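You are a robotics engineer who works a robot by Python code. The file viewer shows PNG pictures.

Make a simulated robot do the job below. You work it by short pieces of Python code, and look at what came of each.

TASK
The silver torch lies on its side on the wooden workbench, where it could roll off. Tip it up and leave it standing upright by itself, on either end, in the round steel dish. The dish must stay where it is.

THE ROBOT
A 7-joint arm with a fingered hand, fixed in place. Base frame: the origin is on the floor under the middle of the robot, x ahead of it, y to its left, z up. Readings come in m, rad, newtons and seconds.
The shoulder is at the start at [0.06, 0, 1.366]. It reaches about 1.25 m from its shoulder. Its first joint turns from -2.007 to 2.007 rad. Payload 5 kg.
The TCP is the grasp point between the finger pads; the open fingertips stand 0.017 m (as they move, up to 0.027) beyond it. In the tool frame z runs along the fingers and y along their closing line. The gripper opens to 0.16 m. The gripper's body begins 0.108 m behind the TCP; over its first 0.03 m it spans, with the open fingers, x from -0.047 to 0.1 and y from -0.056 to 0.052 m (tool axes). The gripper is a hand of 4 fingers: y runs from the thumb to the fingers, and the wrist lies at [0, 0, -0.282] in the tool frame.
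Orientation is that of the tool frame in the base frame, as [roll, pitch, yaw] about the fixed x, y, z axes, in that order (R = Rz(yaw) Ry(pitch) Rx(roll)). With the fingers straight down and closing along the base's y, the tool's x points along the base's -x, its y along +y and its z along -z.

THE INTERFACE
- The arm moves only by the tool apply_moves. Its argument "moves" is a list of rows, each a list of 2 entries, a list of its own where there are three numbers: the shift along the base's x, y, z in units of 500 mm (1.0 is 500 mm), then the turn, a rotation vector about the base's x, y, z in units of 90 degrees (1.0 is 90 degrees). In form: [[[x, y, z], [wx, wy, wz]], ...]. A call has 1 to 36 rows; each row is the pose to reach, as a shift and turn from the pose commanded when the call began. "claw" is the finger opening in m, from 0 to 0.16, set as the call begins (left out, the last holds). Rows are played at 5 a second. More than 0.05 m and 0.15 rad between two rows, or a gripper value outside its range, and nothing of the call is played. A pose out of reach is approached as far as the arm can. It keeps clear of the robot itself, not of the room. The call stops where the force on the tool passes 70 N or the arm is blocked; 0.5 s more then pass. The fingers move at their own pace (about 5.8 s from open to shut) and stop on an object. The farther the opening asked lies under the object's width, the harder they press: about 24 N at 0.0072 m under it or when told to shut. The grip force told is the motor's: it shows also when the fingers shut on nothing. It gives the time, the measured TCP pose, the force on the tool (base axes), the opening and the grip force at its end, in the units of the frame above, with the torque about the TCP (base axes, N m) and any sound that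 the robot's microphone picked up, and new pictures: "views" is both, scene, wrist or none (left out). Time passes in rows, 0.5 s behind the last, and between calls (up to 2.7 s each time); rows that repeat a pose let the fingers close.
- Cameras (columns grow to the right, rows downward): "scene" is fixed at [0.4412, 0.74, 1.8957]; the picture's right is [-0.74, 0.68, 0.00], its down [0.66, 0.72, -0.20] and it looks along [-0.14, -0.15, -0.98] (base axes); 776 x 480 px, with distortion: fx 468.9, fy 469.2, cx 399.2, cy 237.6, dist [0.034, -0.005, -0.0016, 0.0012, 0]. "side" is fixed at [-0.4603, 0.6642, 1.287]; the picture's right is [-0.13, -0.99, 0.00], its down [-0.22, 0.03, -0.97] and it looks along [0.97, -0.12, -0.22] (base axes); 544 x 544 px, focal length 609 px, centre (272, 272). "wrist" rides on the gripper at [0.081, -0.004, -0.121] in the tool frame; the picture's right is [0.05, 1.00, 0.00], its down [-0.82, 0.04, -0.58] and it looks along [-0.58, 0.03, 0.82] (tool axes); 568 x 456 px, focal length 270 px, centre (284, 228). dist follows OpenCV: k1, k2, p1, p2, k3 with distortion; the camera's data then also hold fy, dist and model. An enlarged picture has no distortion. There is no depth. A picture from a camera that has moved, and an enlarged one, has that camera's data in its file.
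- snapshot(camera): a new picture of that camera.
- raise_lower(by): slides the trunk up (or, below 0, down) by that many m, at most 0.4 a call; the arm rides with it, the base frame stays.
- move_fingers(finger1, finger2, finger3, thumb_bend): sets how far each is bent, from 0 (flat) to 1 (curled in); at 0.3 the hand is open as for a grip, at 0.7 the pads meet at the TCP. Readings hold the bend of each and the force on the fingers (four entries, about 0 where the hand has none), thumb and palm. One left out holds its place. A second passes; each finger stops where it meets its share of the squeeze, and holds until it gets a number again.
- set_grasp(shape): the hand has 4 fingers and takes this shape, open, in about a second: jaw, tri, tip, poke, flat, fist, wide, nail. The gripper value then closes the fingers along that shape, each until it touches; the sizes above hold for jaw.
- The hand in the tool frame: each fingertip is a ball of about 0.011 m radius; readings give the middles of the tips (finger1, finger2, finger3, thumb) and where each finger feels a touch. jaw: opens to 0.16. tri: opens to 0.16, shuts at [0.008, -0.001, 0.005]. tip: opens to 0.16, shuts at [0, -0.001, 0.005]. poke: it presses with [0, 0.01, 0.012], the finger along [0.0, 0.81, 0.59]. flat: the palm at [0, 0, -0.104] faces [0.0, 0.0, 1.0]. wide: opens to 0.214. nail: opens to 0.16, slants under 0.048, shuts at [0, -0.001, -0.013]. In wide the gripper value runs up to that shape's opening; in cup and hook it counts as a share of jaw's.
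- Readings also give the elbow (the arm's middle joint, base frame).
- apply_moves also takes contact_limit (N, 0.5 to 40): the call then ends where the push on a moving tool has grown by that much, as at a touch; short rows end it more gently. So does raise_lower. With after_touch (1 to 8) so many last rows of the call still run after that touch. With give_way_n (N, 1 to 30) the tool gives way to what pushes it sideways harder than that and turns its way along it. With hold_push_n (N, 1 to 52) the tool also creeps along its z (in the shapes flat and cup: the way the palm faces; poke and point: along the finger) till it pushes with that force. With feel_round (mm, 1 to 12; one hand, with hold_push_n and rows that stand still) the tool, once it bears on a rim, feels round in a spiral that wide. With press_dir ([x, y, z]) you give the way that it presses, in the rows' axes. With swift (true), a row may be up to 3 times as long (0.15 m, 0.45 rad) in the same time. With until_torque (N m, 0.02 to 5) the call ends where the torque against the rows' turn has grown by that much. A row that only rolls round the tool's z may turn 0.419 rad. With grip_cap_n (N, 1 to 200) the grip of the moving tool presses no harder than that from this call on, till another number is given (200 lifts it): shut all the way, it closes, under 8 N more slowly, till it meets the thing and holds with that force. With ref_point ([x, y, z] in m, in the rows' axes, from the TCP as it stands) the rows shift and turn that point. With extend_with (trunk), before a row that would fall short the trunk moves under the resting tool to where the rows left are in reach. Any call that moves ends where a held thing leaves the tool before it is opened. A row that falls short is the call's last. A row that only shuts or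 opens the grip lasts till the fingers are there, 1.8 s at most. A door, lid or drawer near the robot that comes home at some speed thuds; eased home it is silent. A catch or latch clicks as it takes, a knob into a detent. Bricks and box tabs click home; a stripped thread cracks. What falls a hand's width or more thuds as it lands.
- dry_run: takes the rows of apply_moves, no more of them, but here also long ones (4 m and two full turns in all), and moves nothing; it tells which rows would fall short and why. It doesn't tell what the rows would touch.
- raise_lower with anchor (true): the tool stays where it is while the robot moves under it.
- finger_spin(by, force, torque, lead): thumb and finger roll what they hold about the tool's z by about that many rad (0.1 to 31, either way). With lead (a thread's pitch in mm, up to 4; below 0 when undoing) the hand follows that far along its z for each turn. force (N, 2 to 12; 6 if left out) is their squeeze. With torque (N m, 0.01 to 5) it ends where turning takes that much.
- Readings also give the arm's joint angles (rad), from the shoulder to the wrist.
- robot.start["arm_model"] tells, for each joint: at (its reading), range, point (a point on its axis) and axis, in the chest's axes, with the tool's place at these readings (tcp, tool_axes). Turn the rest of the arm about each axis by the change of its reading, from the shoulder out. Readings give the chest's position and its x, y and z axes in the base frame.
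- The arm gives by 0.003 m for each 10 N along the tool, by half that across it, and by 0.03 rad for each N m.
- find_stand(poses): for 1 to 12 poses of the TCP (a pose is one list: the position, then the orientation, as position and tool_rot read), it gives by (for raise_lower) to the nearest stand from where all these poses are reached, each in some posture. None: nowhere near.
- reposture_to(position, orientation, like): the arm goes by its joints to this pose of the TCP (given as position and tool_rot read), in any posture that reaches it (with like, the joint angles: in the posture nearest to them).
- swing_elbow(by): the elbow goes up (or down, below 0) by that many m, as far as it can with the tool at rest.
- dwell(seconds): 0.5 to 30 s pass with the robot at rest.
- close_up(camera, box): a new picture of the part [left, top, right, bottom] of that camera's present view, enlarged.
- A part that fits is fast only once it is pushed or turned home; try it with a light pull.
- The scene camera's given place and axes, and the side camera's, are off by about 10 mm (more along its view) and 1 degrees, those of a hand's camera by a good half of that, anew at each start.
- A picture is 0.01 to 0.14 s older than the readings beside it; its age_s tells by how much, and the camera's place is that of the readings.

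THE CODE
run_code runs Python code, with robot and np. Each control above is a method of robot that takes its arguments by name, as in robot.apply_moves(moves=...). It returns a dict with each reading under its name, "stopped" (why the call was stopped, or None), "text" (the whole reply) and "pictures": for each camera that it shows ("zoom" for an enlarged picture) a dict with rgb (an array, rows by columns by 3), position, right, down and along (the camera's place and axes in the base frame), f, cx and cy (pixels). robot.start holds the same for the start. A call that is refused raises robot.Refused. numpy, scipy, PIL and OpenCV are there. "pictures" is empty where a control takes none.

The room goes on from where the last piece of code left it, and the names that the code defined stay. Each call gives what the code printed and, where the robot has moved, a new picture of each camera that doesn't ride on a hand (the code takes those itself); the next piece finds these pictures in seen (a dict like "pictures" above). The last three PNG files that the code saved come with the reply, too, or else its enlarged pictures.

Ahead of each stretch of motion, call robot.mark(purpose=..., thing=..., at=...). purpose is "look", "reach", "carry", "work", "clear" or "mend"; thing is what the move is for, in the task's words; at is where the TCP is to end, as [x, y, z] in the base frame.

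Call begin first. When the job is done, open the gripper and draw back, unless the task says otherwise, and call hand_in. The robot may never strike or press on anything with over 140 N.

Request:
begin()

```text
The code runs in /workdir/runs/start0.
time_s: 0.0
position: [0.1632, 0.664, 1.1889]
tool_rot: [-3.141, 0.002, 3.139]
ft_force: [-0.3, 0.2, -0.3]
torque: [-0.01, -0.01, 0.02]
gripper_width: 0.1602
grasp_force: 0.0
shape: jaw
bend: [0.3, 0.3, 0.3, 0.3]
finger forces: [0.0, 0.0, 0.0, 0.0, 0.0, 0.0]
fingertips: [[0.0296, 0.0906, 0.0079], [-0.0003, 0.0903, 0.0063], [-0.0299, 0.0906, 0.0068], [0.0002, -0.0921, 0.0036]]
joint angles: [-1.417, 0.579, -0.002, 1.763, 0.0, 0.799, -0.154]
elbow: [0.1067, 0.3045, 1.7602]
trunk travel left (down, up): [-0.721, 0.269]
chest position: [-0.0009, 0.0002, 1.3655]
chest axes: [[1.0, 0.0, 0.0], [0.0, 1.0, -0.0004], [0.0, 0.0004, 1.0]]
at 0 s; pictures: scene, side
```

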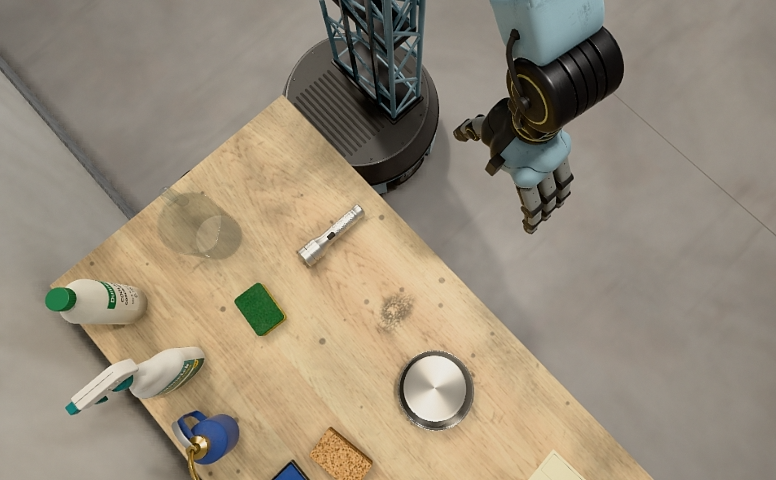

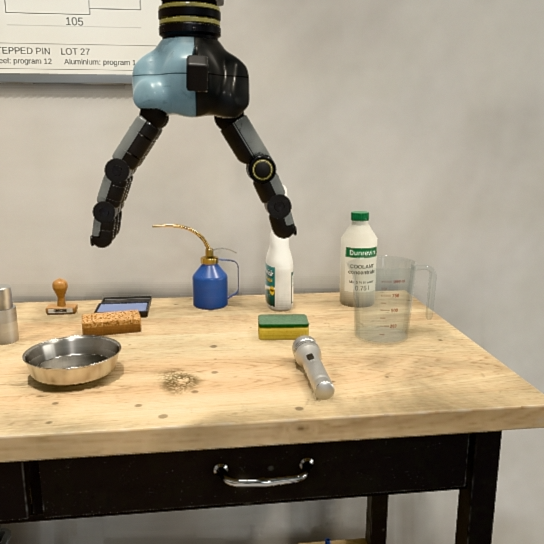

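```python
print(robot.start.keys())
print(robot.start['arm_model'])
for k,v in robot.start['pictures'].items():
    print(k,{a:b for a,b in v.items() if a!='rgb'})
from PIL import Image
z1=robot.close_up(camera='scene',box=[280,185,390,285])
z2=robot.close_up(camera='side',box=[265,320,360,415])
z3=robot.close_up(camera='side',box=[10,305,135,415])
for i,z in enumerate([z1,z2,z3]):
    p=z['pictures']['zoom']; print({a:b for a,b in p.items() if a!='rgb'},p['rgb'].shape)
    Image.fromarray(p['rgb']).save(f'z{i}.png')
```

```text
dict_keys(['stopped', 'text', 'time_s', 'position', 'tool_rot', 'ft_force', 'torque', 'gripper_width', 'grasp_force', 'shape', 'bend', 'finger forces', 'fingertips', 'joint angles', 'elbow', 'trunk travel left (down, up)', 'chest position', 'chest axes', 'pictures', 'arm_model'])
{'at': [-1.41686, 0.57945, -0.00122, 1.76191, -0.0007, 0.79971, -0.15429], 'range': [[-1.95477, 1.95477], [-0.31416, 2.70526], [-2.56563, 2.56563], [0.03491, 2.56563], [-2.86234, 2.86234], [-2.00713, 2.00713], [-3.00197, 3.00197]], 'point': [[0.06, -0.0005, -0.0999], [0.06, -0.0005, 0.0001], [0.0726, 0.0805, 0.1254], [0.1075, 0.3052, 0.3942], [0.1285, 0.4395, 0.3225], [0.1633, 0.6617, 0.1043], [0.1634, 0.6617, 0.0343]], 'axis': [[0.0, 0.0004, -1.0], [-0.9882, 0.1533, 0.0], [0.084, 0.5408, 0.8369], [-0.988, 0.1543, -0.0006], [0.1111, 0.709, -0.6964], [-0.9881, 0.1538, -0.0011], [0.0012, 0.0005, -1.0]], 'slides': [False, False, False, False, False, False, False], 'tcp': [0.1637, 0.6618, -0.1774], 'tool_axes': [[-1.0, 0.0001, -0.0012], [0.0001, 1.0, 0.0005], [0.0012, 0.0005, -1.0]]}
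scene {'position': array([0.4412, 0.74  , 1.8957]), 'right': array([-0.7367,  0.6763,  0.    ]), 'down': array([ 0.6624,  0.7216, -0.2014]), 'along': array([-0.1362, -0.1484, -0.9795]), 'f': 468.9, 'cx': 399.2, 'cy': 237.6, 'fy': 469.2, 'dist': array([ 0.034 , -0.005 , -0.0016,  0.0012,  0.    ]), 'model': 'radial', 'age_s': 0.023}
wrist {'position': array([0.0825, 0.6583, 1.3093]), 'right': array([-0.0519,  0.9987,  0.0012]), 'down': array([0.8144, 0.0416, 0.5788]), 'along': array([ 0.578 ,  0.0311, -0.8154]), 'f': 269.9, 'cx': 284.0, 'cy': 228.0, 'age_s': 0.044}
side {'position': array([-0.4603,  0.6642,  1.287 ]), 'right': array([-0.1263, -0.992 ,  0.    ]), 'down': array([-0.2225,  0.0283, -0.9745]), 'along': array([ 0.9667, -0.123 , -0.2243]), 'f': 609.0, 'cx': 272.0, 'cy': 272.0, 'age_s': 0.052}
{'position': array([0.4412, 0.74  , 1.8957]), 'right': array([-0.7367,  0.6763,  0.    ]), 'down': array([ 0.6624,  0.7216, -0.2014]), 'along': array([-0.1362, -0.1484, -0.9795]), 'f': 2257.3, 'cx': 696.5, 'cy': 252.9, 'age_s': 0.023} (481, 776, 3)
{'position': array([-0.4603,  0.6642,  1.287 ]), 'right': array([-0.1263, -0.992 ,  0.    ]), 'down': array([-0.2225,  0.0283, -0.9745]), 'along': array([ 0.9667, -0.123 , -0.2243]), 'f': 3487.4, 'cx': 40.1, 'cy': -274.9, 'age_s': 0.052} (544, 544, 3)
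{'position': array([-0.4603,  0.6642,  1.287 ]), 'right': array([-0.1263, -0.992 ,  0.    ]), 'down': array([-0.2225,  0.0283, -0.9745]), 'along': array([ 0.9667, -0.123 , -0.2243]), 'f': 2650.4, 'cx': 1140.2, 'cy': -111.0, 'age_s': 0.052} (544, 544, 3)
at 0 s; pictures: z0.png, z1.png, z2.png
```

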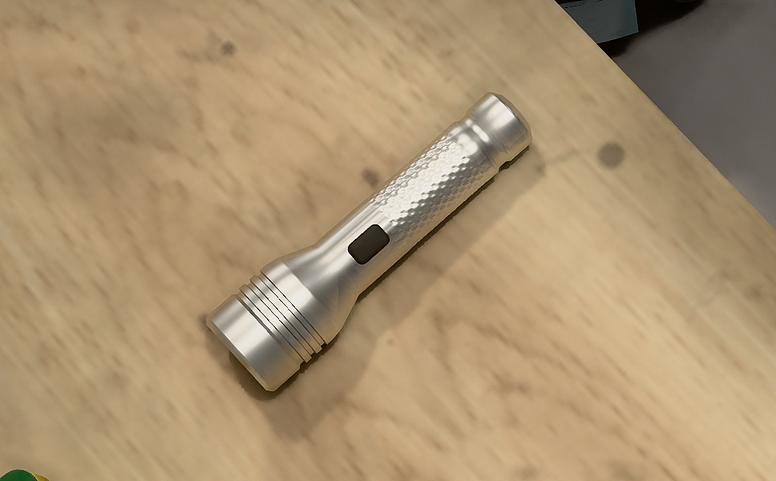

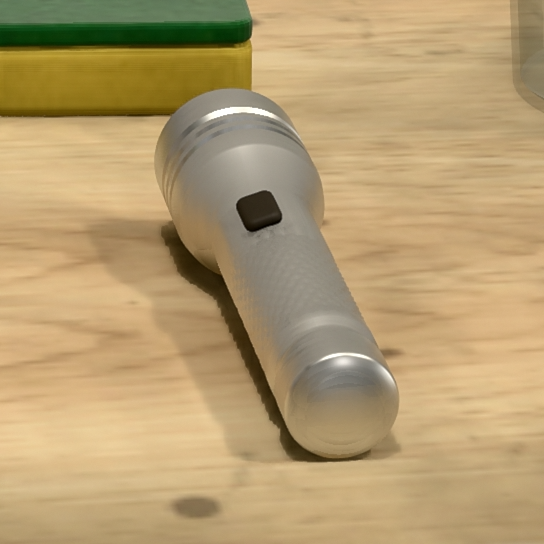

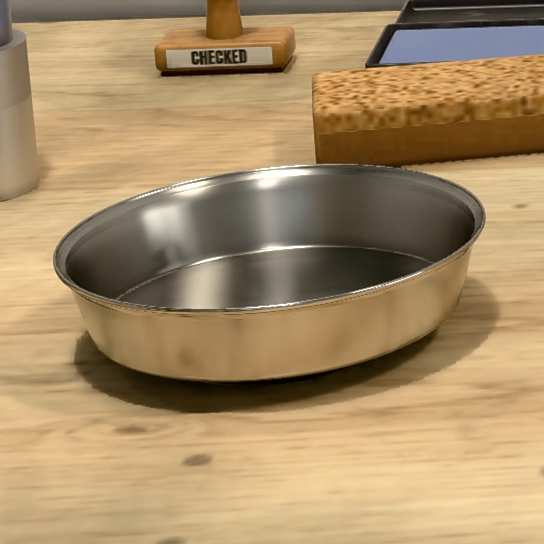

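```python
Z=[z['pictures']['zoom'] for z in (z1,z2,z3)]
z4=robot.close_up(camera='scene',box=[370,335,500,440]); Z.append(z4['pictures']['zoom'])
Image.fromarray(Z[3]['rgb']).save('z3.png')
w=robot.snapshot(camera='wrist'); print(w['pictures'].keys())
W0=w['pictures']['wrist']
Image.fromarray(W0['rgb']).resize((1136,912),Image.LANCZOS).save('w0.png')
import cv2
def ray(p,u,v):
    if 'dist' in p:
        K=np.array([[p['f'],0,p['cx']],[0,p['fy'],p['cy']],[0,0,1]])
        x,y=cv2.undistortPoints(np.array([[[u,v]]],float),K,np.array(p['dist']))[0,0]
    else: x,y=(u-p['cx'])/p['f'],(v-p['cy'])/p['f']
    d=p['along']+x*p['right']+y*p['down']
    return np.array(p['position']),d/np.linalg.norm(d)
def tri(*rs):
    A=0;b=0
    for o,d in rs:
        M=np.eye(3)-np.outer(d,d);A=A+M;b=b+M@o
    X=np.linalg.solve(A,b)
    return X,[np.linalg.norm(np.cross(X-o,d)) for o,d in rs]
def onz(p,u,v,z):
    o,d=ray(p,u,v);return o+d*(z-o[2])/d[2]
def proj(p,X):
    d=np.array(X)-p['position'];x=d@p['right']/(d@p['along']);y=d@p['down']/(d@p['along'])
    if 'dist' in p:
        k1,k2,p1,p2,k3=p['dist'];r=x*x+y*y;s=1+k1*r+k2*r*r
        x,y=x*s+2*p1*x*y+p2*(r+2*x*x),y*s+p1*(r+2*y*y)+2*p2*x*y
    return np.array([p['cx']+p['f']*x,p['cy']+p.get('fy',p['f'])*y])
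np.set_printoptions(precision=4,suppress=True)
print('button',tri(ray(Z[0],368,244),ray(Z[1],259,208)))
print('spot',tri(ray(Z[0],611,155),ray(Z[1],196,507)))
print({a:b for a,b in Z[3].items() if a!='rgb'})
```

```text
dict_keys(['wrist'])
button (array([0.4104, 0.4963, 0.9494]), [np.float64(0.002274605094909131), np.float64(0.0022746050949091954)])
spot (array([0.3027, 0.531 , 0.9159]), [np.float64(0.001695173831264111), np.float64(0.0016951738312641154)])
{'position': array([0.4412, 0.74  , 1.8957]), 'right': array([-0.7367,  0.6763,  0.    ]), 'down': array([ 0.6624,  0.7216, -0.2014]), 'along': array([-0.1362, -0.1484, -0.9795]), 'f': 2162.5, 'cx': 223.5, 'cy': -448.1, 'age_s': 0.023}
at 0 s; pictures: z3.png, w0.png
```

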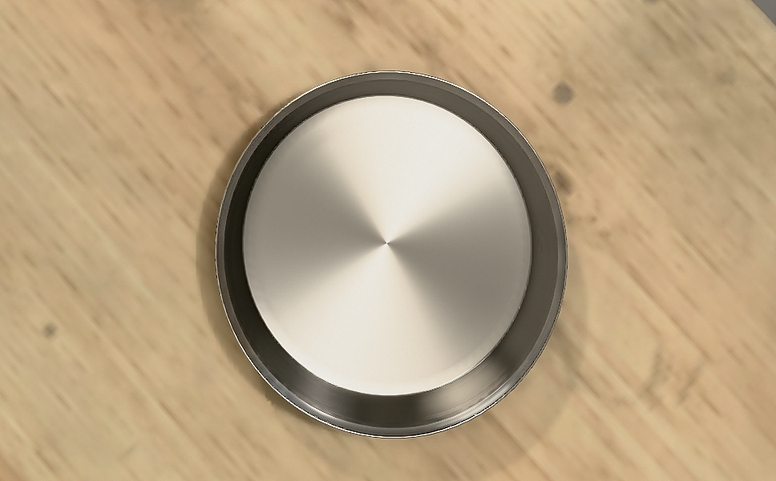

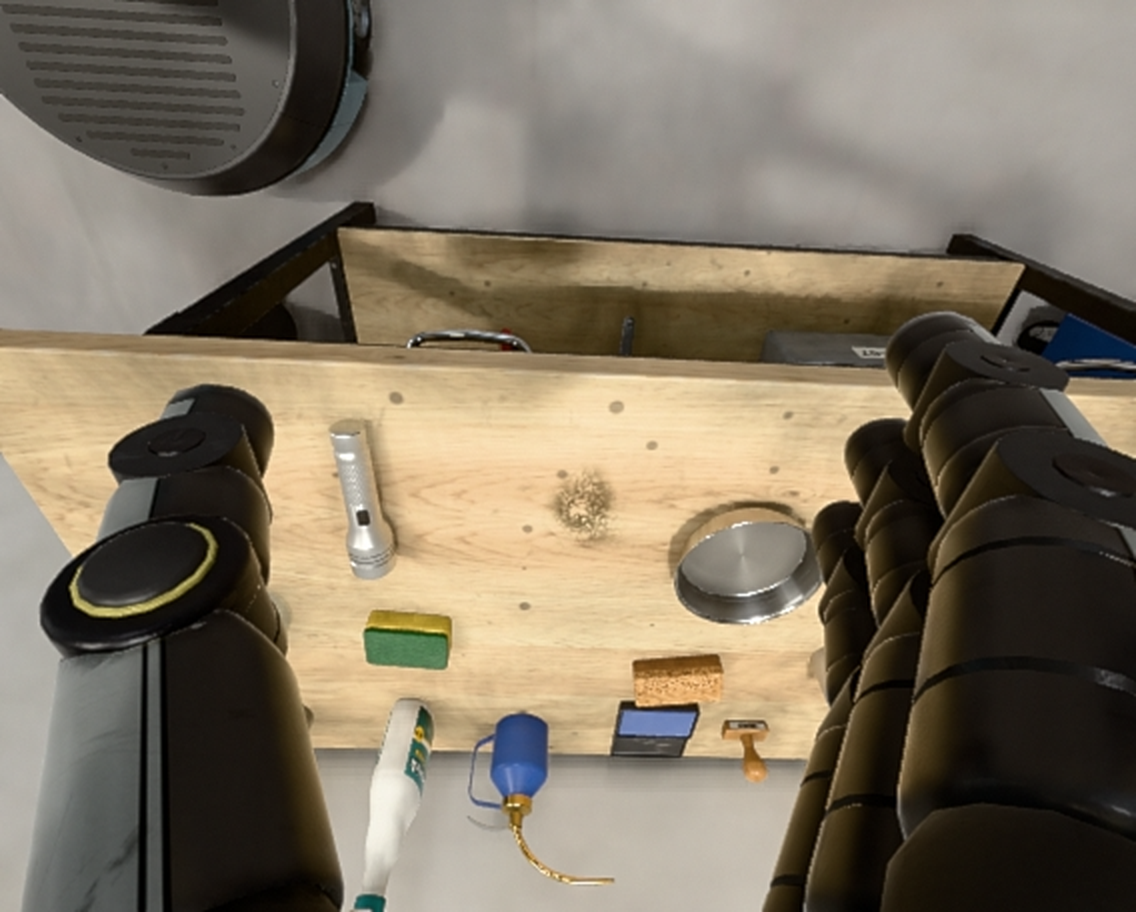

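```python
def cu(cam,box,name):
    p=robot.close_up(camera=cam,box=box)['pictures']['zoom'];Image.fromarray(p['rgb']).save(name);return p
A=cu('scene',[200,180,580,440],'a.png')
B=cu('side',[20,300,380,440],'b.png')
C=cu('wrist',[150,170,430,330],'c.png')
for p,n in ((A,'a'),(B,'b'),(C,'c')):
    print(p['rgb'].shape)
    im=Image.fromarray(p['rgb']);im.resize((im.width*2,im.height*2),Image.LANCZOS).save(n+'.png')
```

```text
(481, 776, 3)
(544, 544, 3)
(456, 568, 3)
at 0 s; pictures: a.png, b.png, c.png
```

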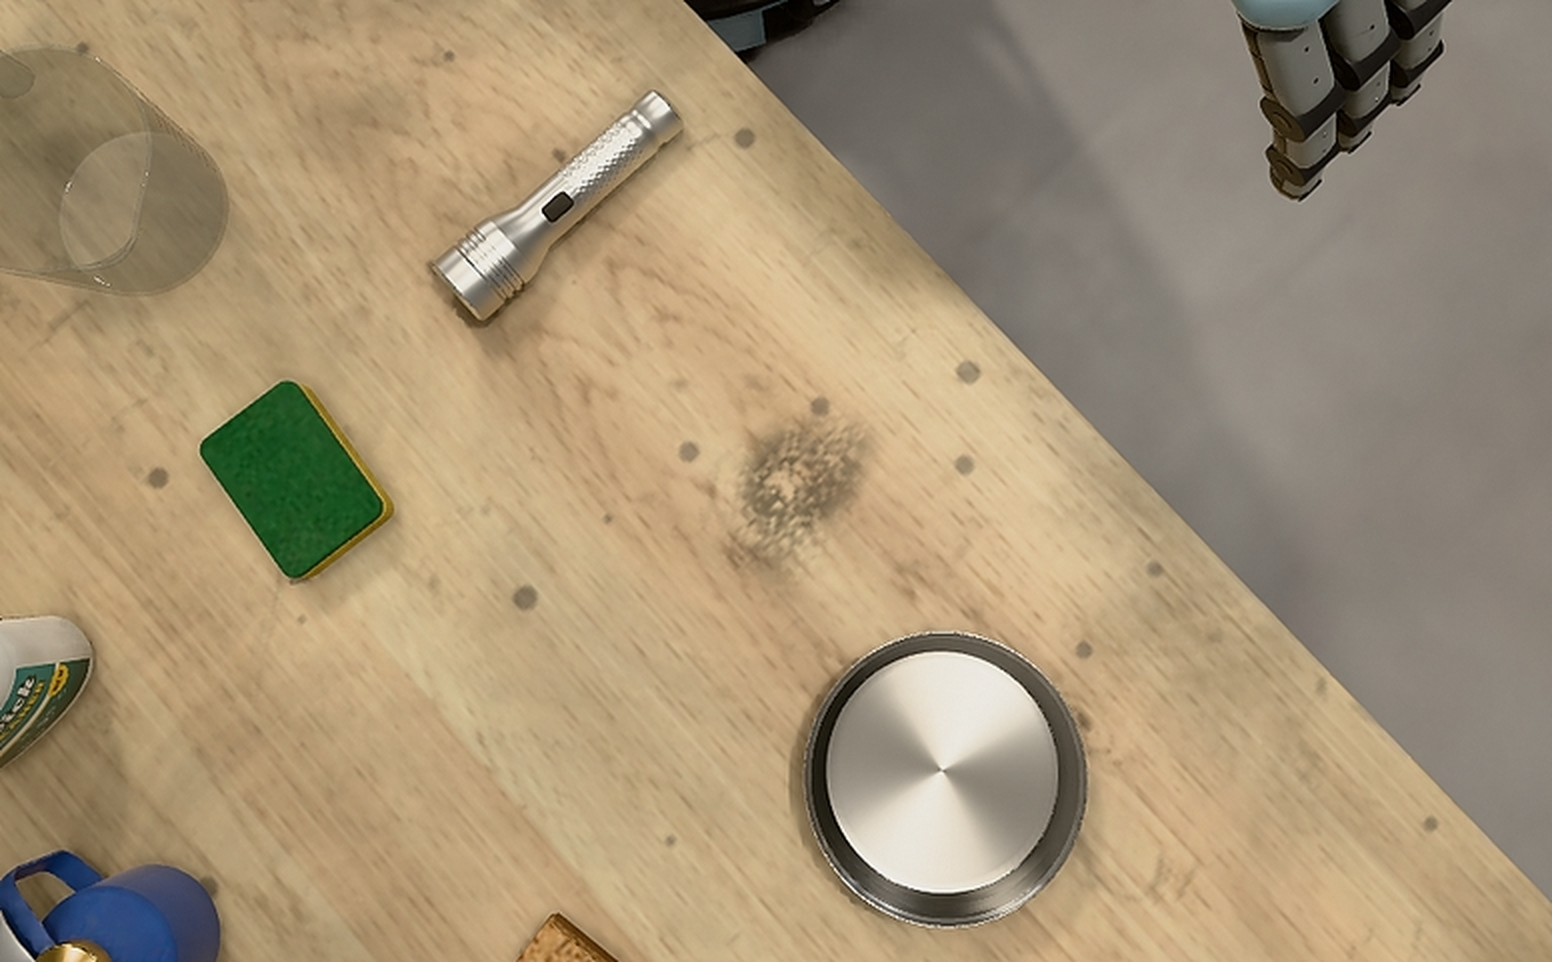

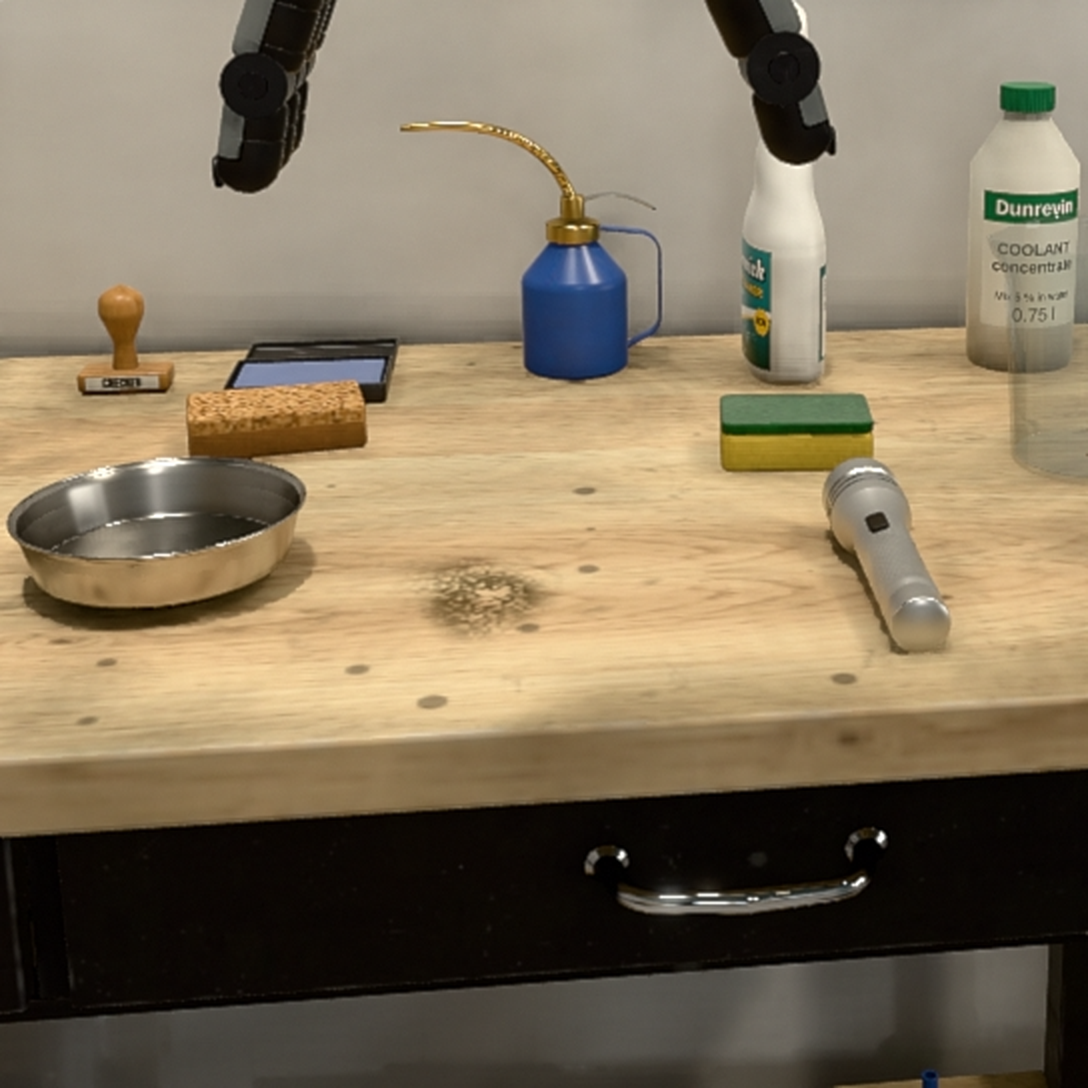

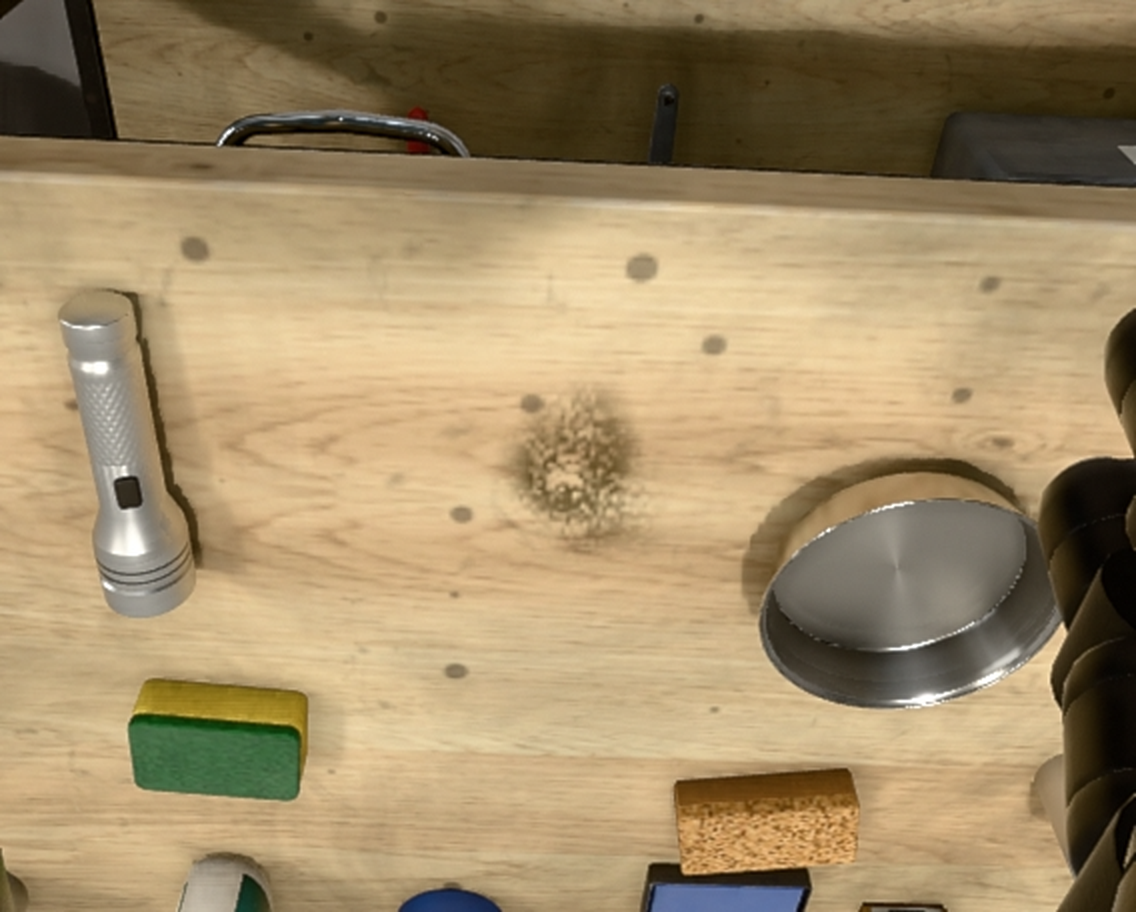

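```python
from scipy.optimize import least_squares
from scipy.spatial.transform import Rotation as Ro
pts={'k1':[(744,138),(843,679),(195,248)],'k2':[(968,372),(432,702),(642,267)],'k3':[(964,465),(357,669),(714,345)],
'k4':[(820,406),(528,628),(531,403)],'k5':[(688,452),(588,569),(461,514)],'k6':[(525,597),(584,491),(456,671)],
'k7':[(1155,569),(87,720),(990,284)],'k8':[(1083,649),(106,663),(962,395)],'k9':[(607,519),(590,529),(455,594)],
'btn':[(557,206),(877,521),(128,492)],'dish':[(941,771),None,(897,571)]}
P0=np.array(robot.start['position']);R0=Ro.from_euler('xyz',robot.start['tool_rot']).as_matrix()
def corr(p,c,Rt=None):
    q=dict(p);t=c[:3];r=c[3:]
    if Rt is not None: t=Rt@t;r=Rt@r
    M=Ro.from_rotvec(r).as_matrix();q['position']=p['position']+t
    for k in('right','down','along'):q[k]=M@p[k]
    return q
names=list(pts)
X0=[tri(*[ray(c,u[0]/2,u[1]/2) for c,u in zip((A,B,C),pts[n]) if u])[0] for n in names]
ft=np.array(robot.start['fingertips'])
def res(x):
    cs=[corr(A,x[:6]),corr(B,x[6:12]),corr(C,x[12:18],R0)];zt=x[18];r=[]
    for i,n in enumerate(names):
        X=x[19+3*i:22+3*i]
        for c,u in zip(cs,pts[n]):
            if u: r+=list((proj(c,X)-np.array(u)/2)/0.6)
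        if n[0]=='k': r.append((X[2]-zt)/0.0002)
    r+=list((proj(cs[1],P0+R0@ft[3])-np.array([797,133])/2)/3)
    r+=list((proj(cs[1],P0+R0@ft[0])-np.array([247,160])/2)/3)
    for j,s in enumerate((1,1,.55)):
        r+=list(x[6*j:6*j+3]/(0.008*s))+list(x[6*j+3:6*j+6]/(0.011*s))
    return np.array(r)
s=least_squares(res,np.r_[np.zeros(18),0.915,np.ravel(X0)]);x=s.x
cov=np.linalg.inv(s.jac.T@s.jac)
print(s.cost,x[:18].reshape(3,6),x[18],np.sqrt(np.diag(cov))[18:22])
for i,n in enumerate(names):print(n,x[19+3*i:22+3*i],X0[i])
cal=x[:18].reshape(3,6).copy();zt=x[18]
S0=corr(Z[0],cal[0]);S1=corr(Z[1],cal[1])
print('tail',tri(ray(S0,513,116),ray(S1,342,408)))
for n,u,h in [('h1',(208,317),.021),('h2',(272,391),.021),('t1',(489,93),.014),('t2',(531,143),.014),('b1',(377,195),.016),('b2',(417,244),.016),('neck1',(318,245),.018),('neck2',(358,296),.018)]:
    print(n,onz(S0,*u,zt+h))
S3=corr(Z[3],cal[0]);S2=corr(Z[2],cal[1])
for u in [(243,243),(531,243)]:print(onz(S3,*u,zt+.003))
for u in [(216,255),(567,255)]:print(onz(S3,*u,zt+.033))
```

```text
4.0384518869482715 [[ 0.0048 -0.0022 -0.     -0.0026 -0.0092 -0.0044]
 [-0.0022 -0.0003 -0.0035 -0.0031  0.0027  0.0011]
 [ 0.0022  0.0025  0.0021  0.0029 -0.0027 -0.0022]] 0.9037088833158309 [0.0035 0.005  0.0023 0.0035]
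k1 [0.3146 0.5262 0.9037] [0.3048 0.5305 0.9172]
k2 [0.3135 0.7145 0.9037] [0.3039 0.7147 0.9175]
k3 [0.3516 0.7508 0.9037] [0.3413 0.7503 0.9176]
k4 [0.3886 0.6711 0.9037] [0.3772 0.6723 0.9175]
k5 [0.4607 0.6393 0.9037] [0.4481 0.6412 0.9169]
k6 [0.5812 0.6375 0.9037] [0.5662 0.6395 0.9167]
k7 [0.3135 0.8644 0.9037] [0.3044 0.8619 0.9174]
k8 [0.373  0.8687 0.9037] [0.3628 0.866  0.917 ]
k9 [0.519  0.6364 0.9037] [0.5053 0.6384 0.9166]
btn [0.4225 0.491  0.9386] [0.4108 0.4958 0.9506]
dish [0.4749 0.86   0.917 ] [0.4624 0.8574 0.9311]
tail (array([0.3362, 0.4858, 0.9181]), [np.float64(0.00031656744158536595), np.float64(0.0003165674415852874)])
h1 [0.4952 0.4645 0.9247]
h2 [0.4959 0.5083 0.9247]
t1 [0.3369 0.4707 0.9177]
t2 [0.3386 0.5007 0.9177]
b1 [0.4048 0.4723 0.9197]
b2 [0.4065 0.5011 0.9197]
neck1 [0.4389 0.4721 0.9217]
neck2 [0.441  0.5014 0.9217]
[0.5207 0.8186 0.9067]
[0.4281 0.9042 0.9067]
[0.5302 0.812  0.9367]
[0.4209 0.913  0.9367]
at 0 s; pictures: none, as the robot has not moved
```

```python
def cu2(cam,box,name,k=2):
    p=robot.close_up(camera=cam,box=box)['pictures']['zoom'];im=Image.fromarray(p['rgb']);im.resize((im.width*k,im.height*k),Image.LANCZOS).save(name);return p
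DA=cu2('scene',[372,350,502,430],'a.png')
DB=cu2('side',[16,308,130,422],'b.png')
DC=cu2('wrist',[326,244,421,320],'c.png')
```

```text
at 0 s; pictures: a.png, b.png, c.png
```

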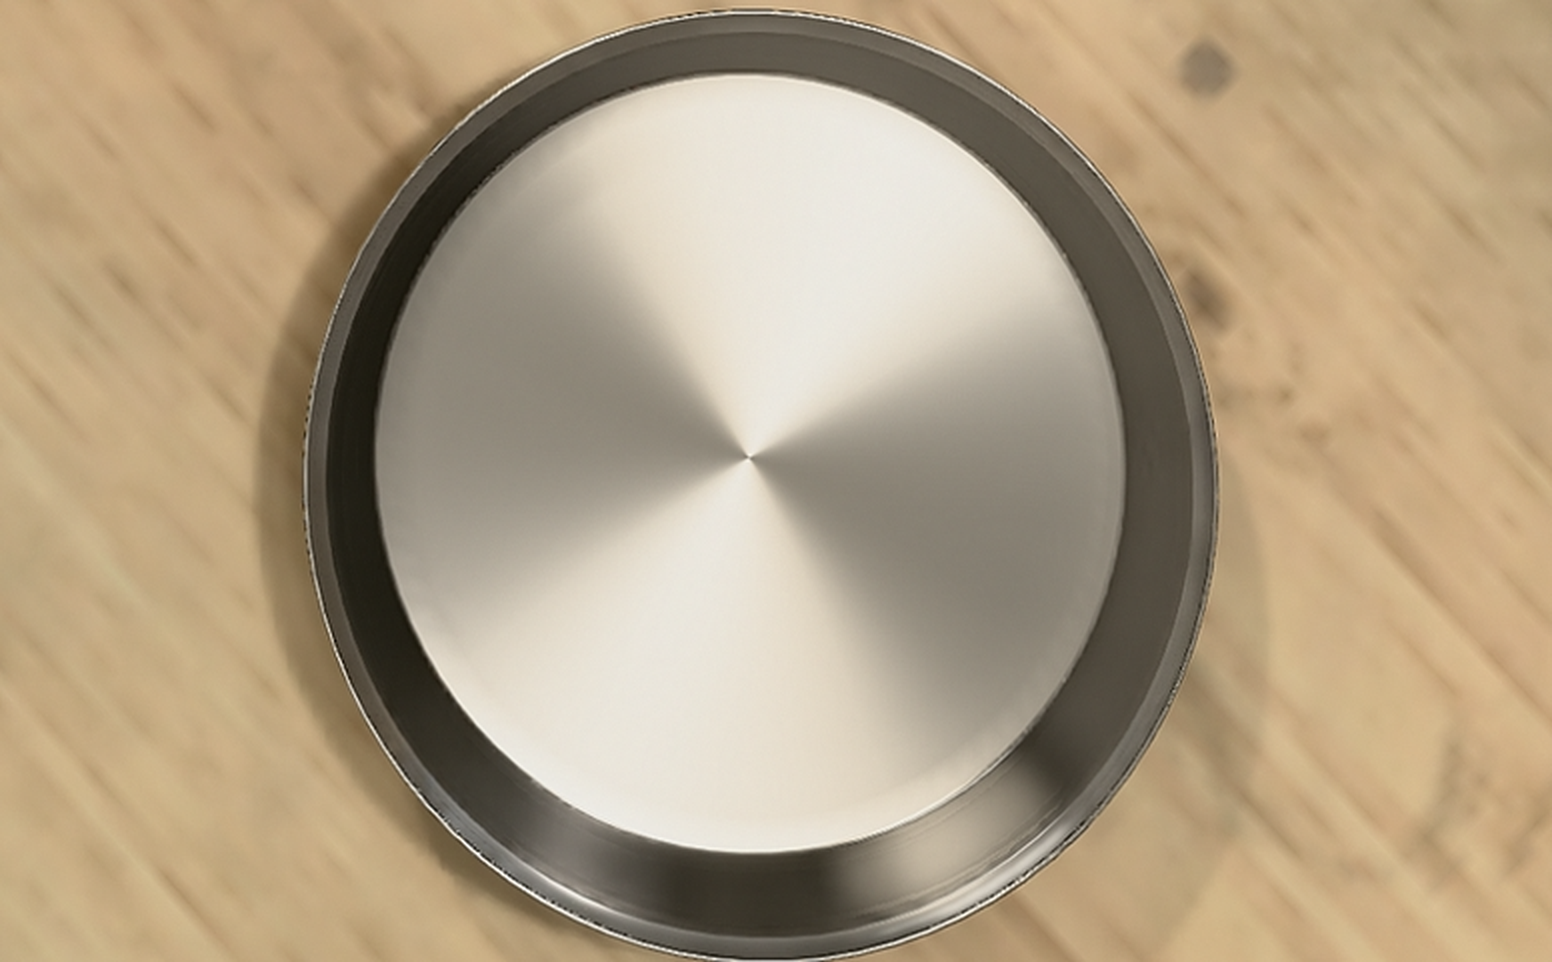

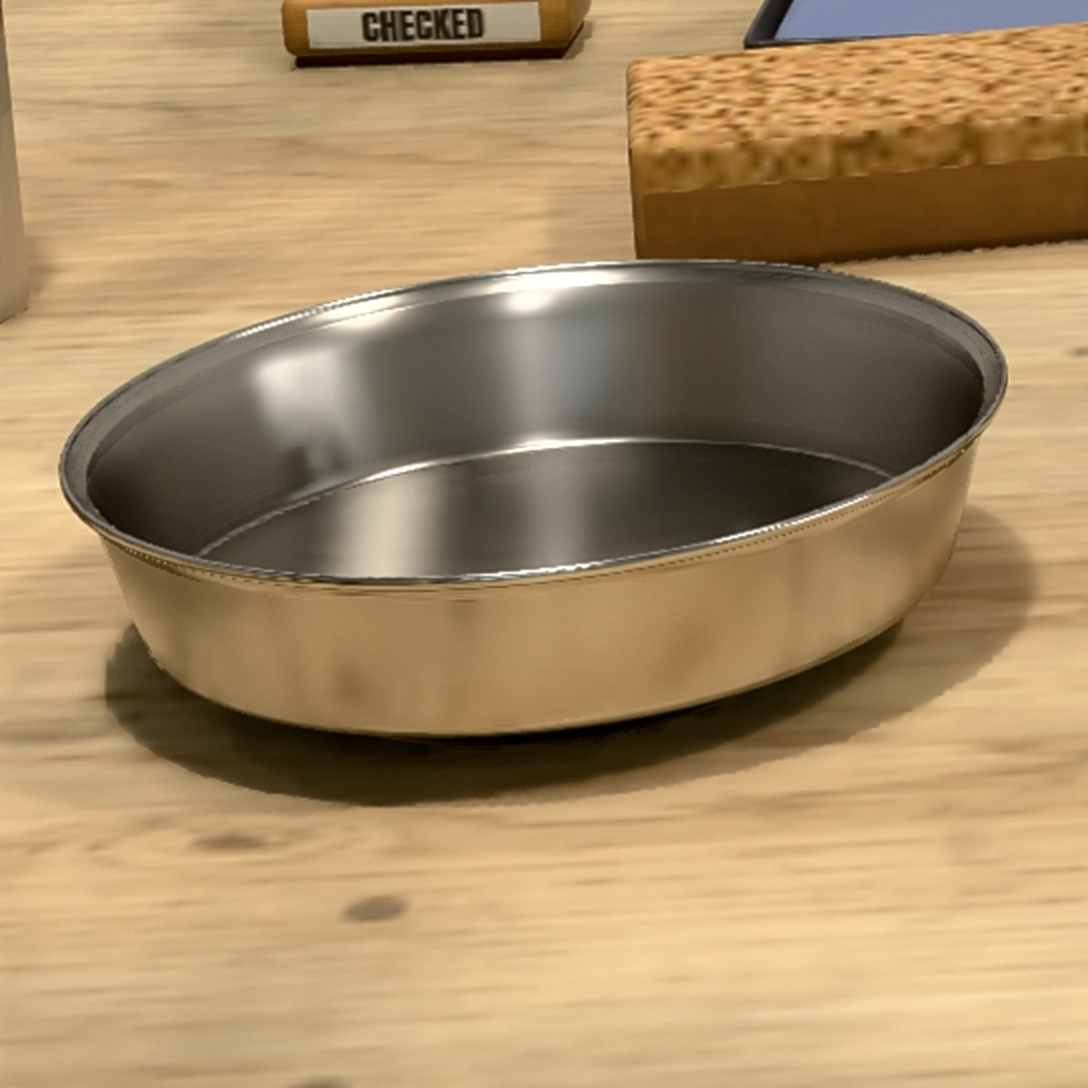

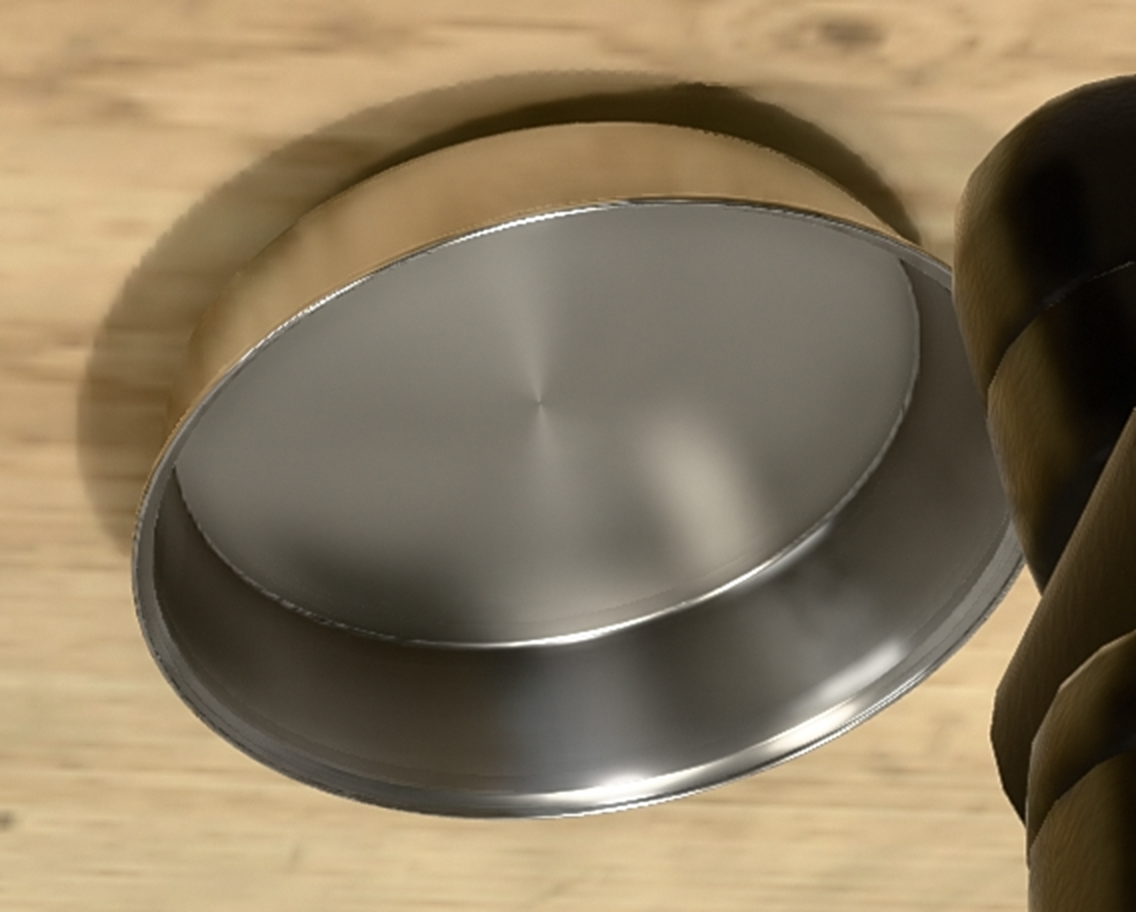

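```python
cs=[corr(DA,cal[0]),corr(DB,cal[1]),corr(DC,cal[2],R0)]
rim=[[(750,9),(303,490),(1220,480),(440,140),(1080,138),(1090,825),(440,825),(600,927)],
[(59,475),(1007,378),(660,259),(300,310),(900,283),(440,584),(800,523),(200,565)],
[(132,570),(520,819),(680,197),(300,312),(900,698),(220,737),(900,240)]]
flo=[[(745,74),(376,460),(1126,465),(760,853),(1000,758),(500,745)],
[(630,440),(400,470),(240,532),(850,462)],
[(480,647),(918,340),(200,530),(800,540),(300,612)]]
def fitc(obs):
    def r(x):
        n=np.array([x[3],x[4],1]);n/=np.linalg.norm(n);out=[]
        for c,us in zip(cs,obs):
            for u in us:
                o,d=ray(c,u[0]/2,u[1]/2);X=o+d*((x[:3]-o)@n)/(d@n);out.append(np.linalg.norm(X-x[:3])-x[5])
        return np.array(out)*1000
    s=least_squares(r,[.475,.86,.93,0,0,.07]);print(s.x,np.abs(s.fun).max());return s.x
rimf=fitc(rim);flof=fitc(flo)
```

```text
[ 0.4741  0.8602  0.9448 -0.0067  0.0033  0.0742] 1.019046061028872
[ 0.4741  0.8605  0.9153 -0.0085  0.0026  0.0626] 0.5472645221359997
at 0 s; pictures: none, as the robot has not moved
```

```python
TA=cu2('scene',[268,196,398,276],'a.png')
TB=cu2('side',[268,322,359,413],'b.png')
TC=cu2('wrist',[130,205,240,293],'c.png')
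def Rm(r):return Ro.from_euler('xyz',r).as_matrix()
Rg=np.array([[-1,0,0],[0,1,0],[0,0,-1.]])
def Rplace(az):
    a=np.radians(az);z=np.array([np.cos(a),np.sin(a),0]);x=np.array([0,0,1.]);return np.c_[x,np.cross(z,x),z]
def row(P,R,Pc,Rc):return [list((np.array(P)-Pc)/.5),list(Ro.from_matrix(R@Rc.T).as_rotvec()/(np.pi/2))]
for az in (70,90,110):
    d=robot.dry_run(moves=[row([.39,.486,1.0],Rg,P0,R0),row([.39,.486,.93],Rg,P0,R0),row([.39,.5,1.05],Rg,P0,R0),row([.474,.86,1.1],Rplace(az),P0,R0),row([.474,.86,1.02],Rplace(az),P0,R0)])
    print(az,d['text'])
```

```text
70 every row is in reach
fingertips at the last pose, as now bent (base frame): [[0.561, 0.834, 1.05], [0.561, 0.834, 1.02], [0.561, 0.834, 0.99], [0.389, 0.894, 1.019]]
90 every row is in reach
fingertips at the last pose, as now bent (base frame): [[0.564, 0.865, 1.05], [0.564, 0.865, 1.02], [0.565, 0.865, 0.99], [0.382, 0.862, 1.019]]
110 every row is in reach
fingertips at the last pose, as now bent (base frame): [[0.557, 0.895, 1.05], [0.557, 0.896, 1.02], [0.557, 0.896, 0.99], [0.387, 0.831, 1.019]]
at 0 s; pictures: scene, side, a.png, b.png, c.png
```

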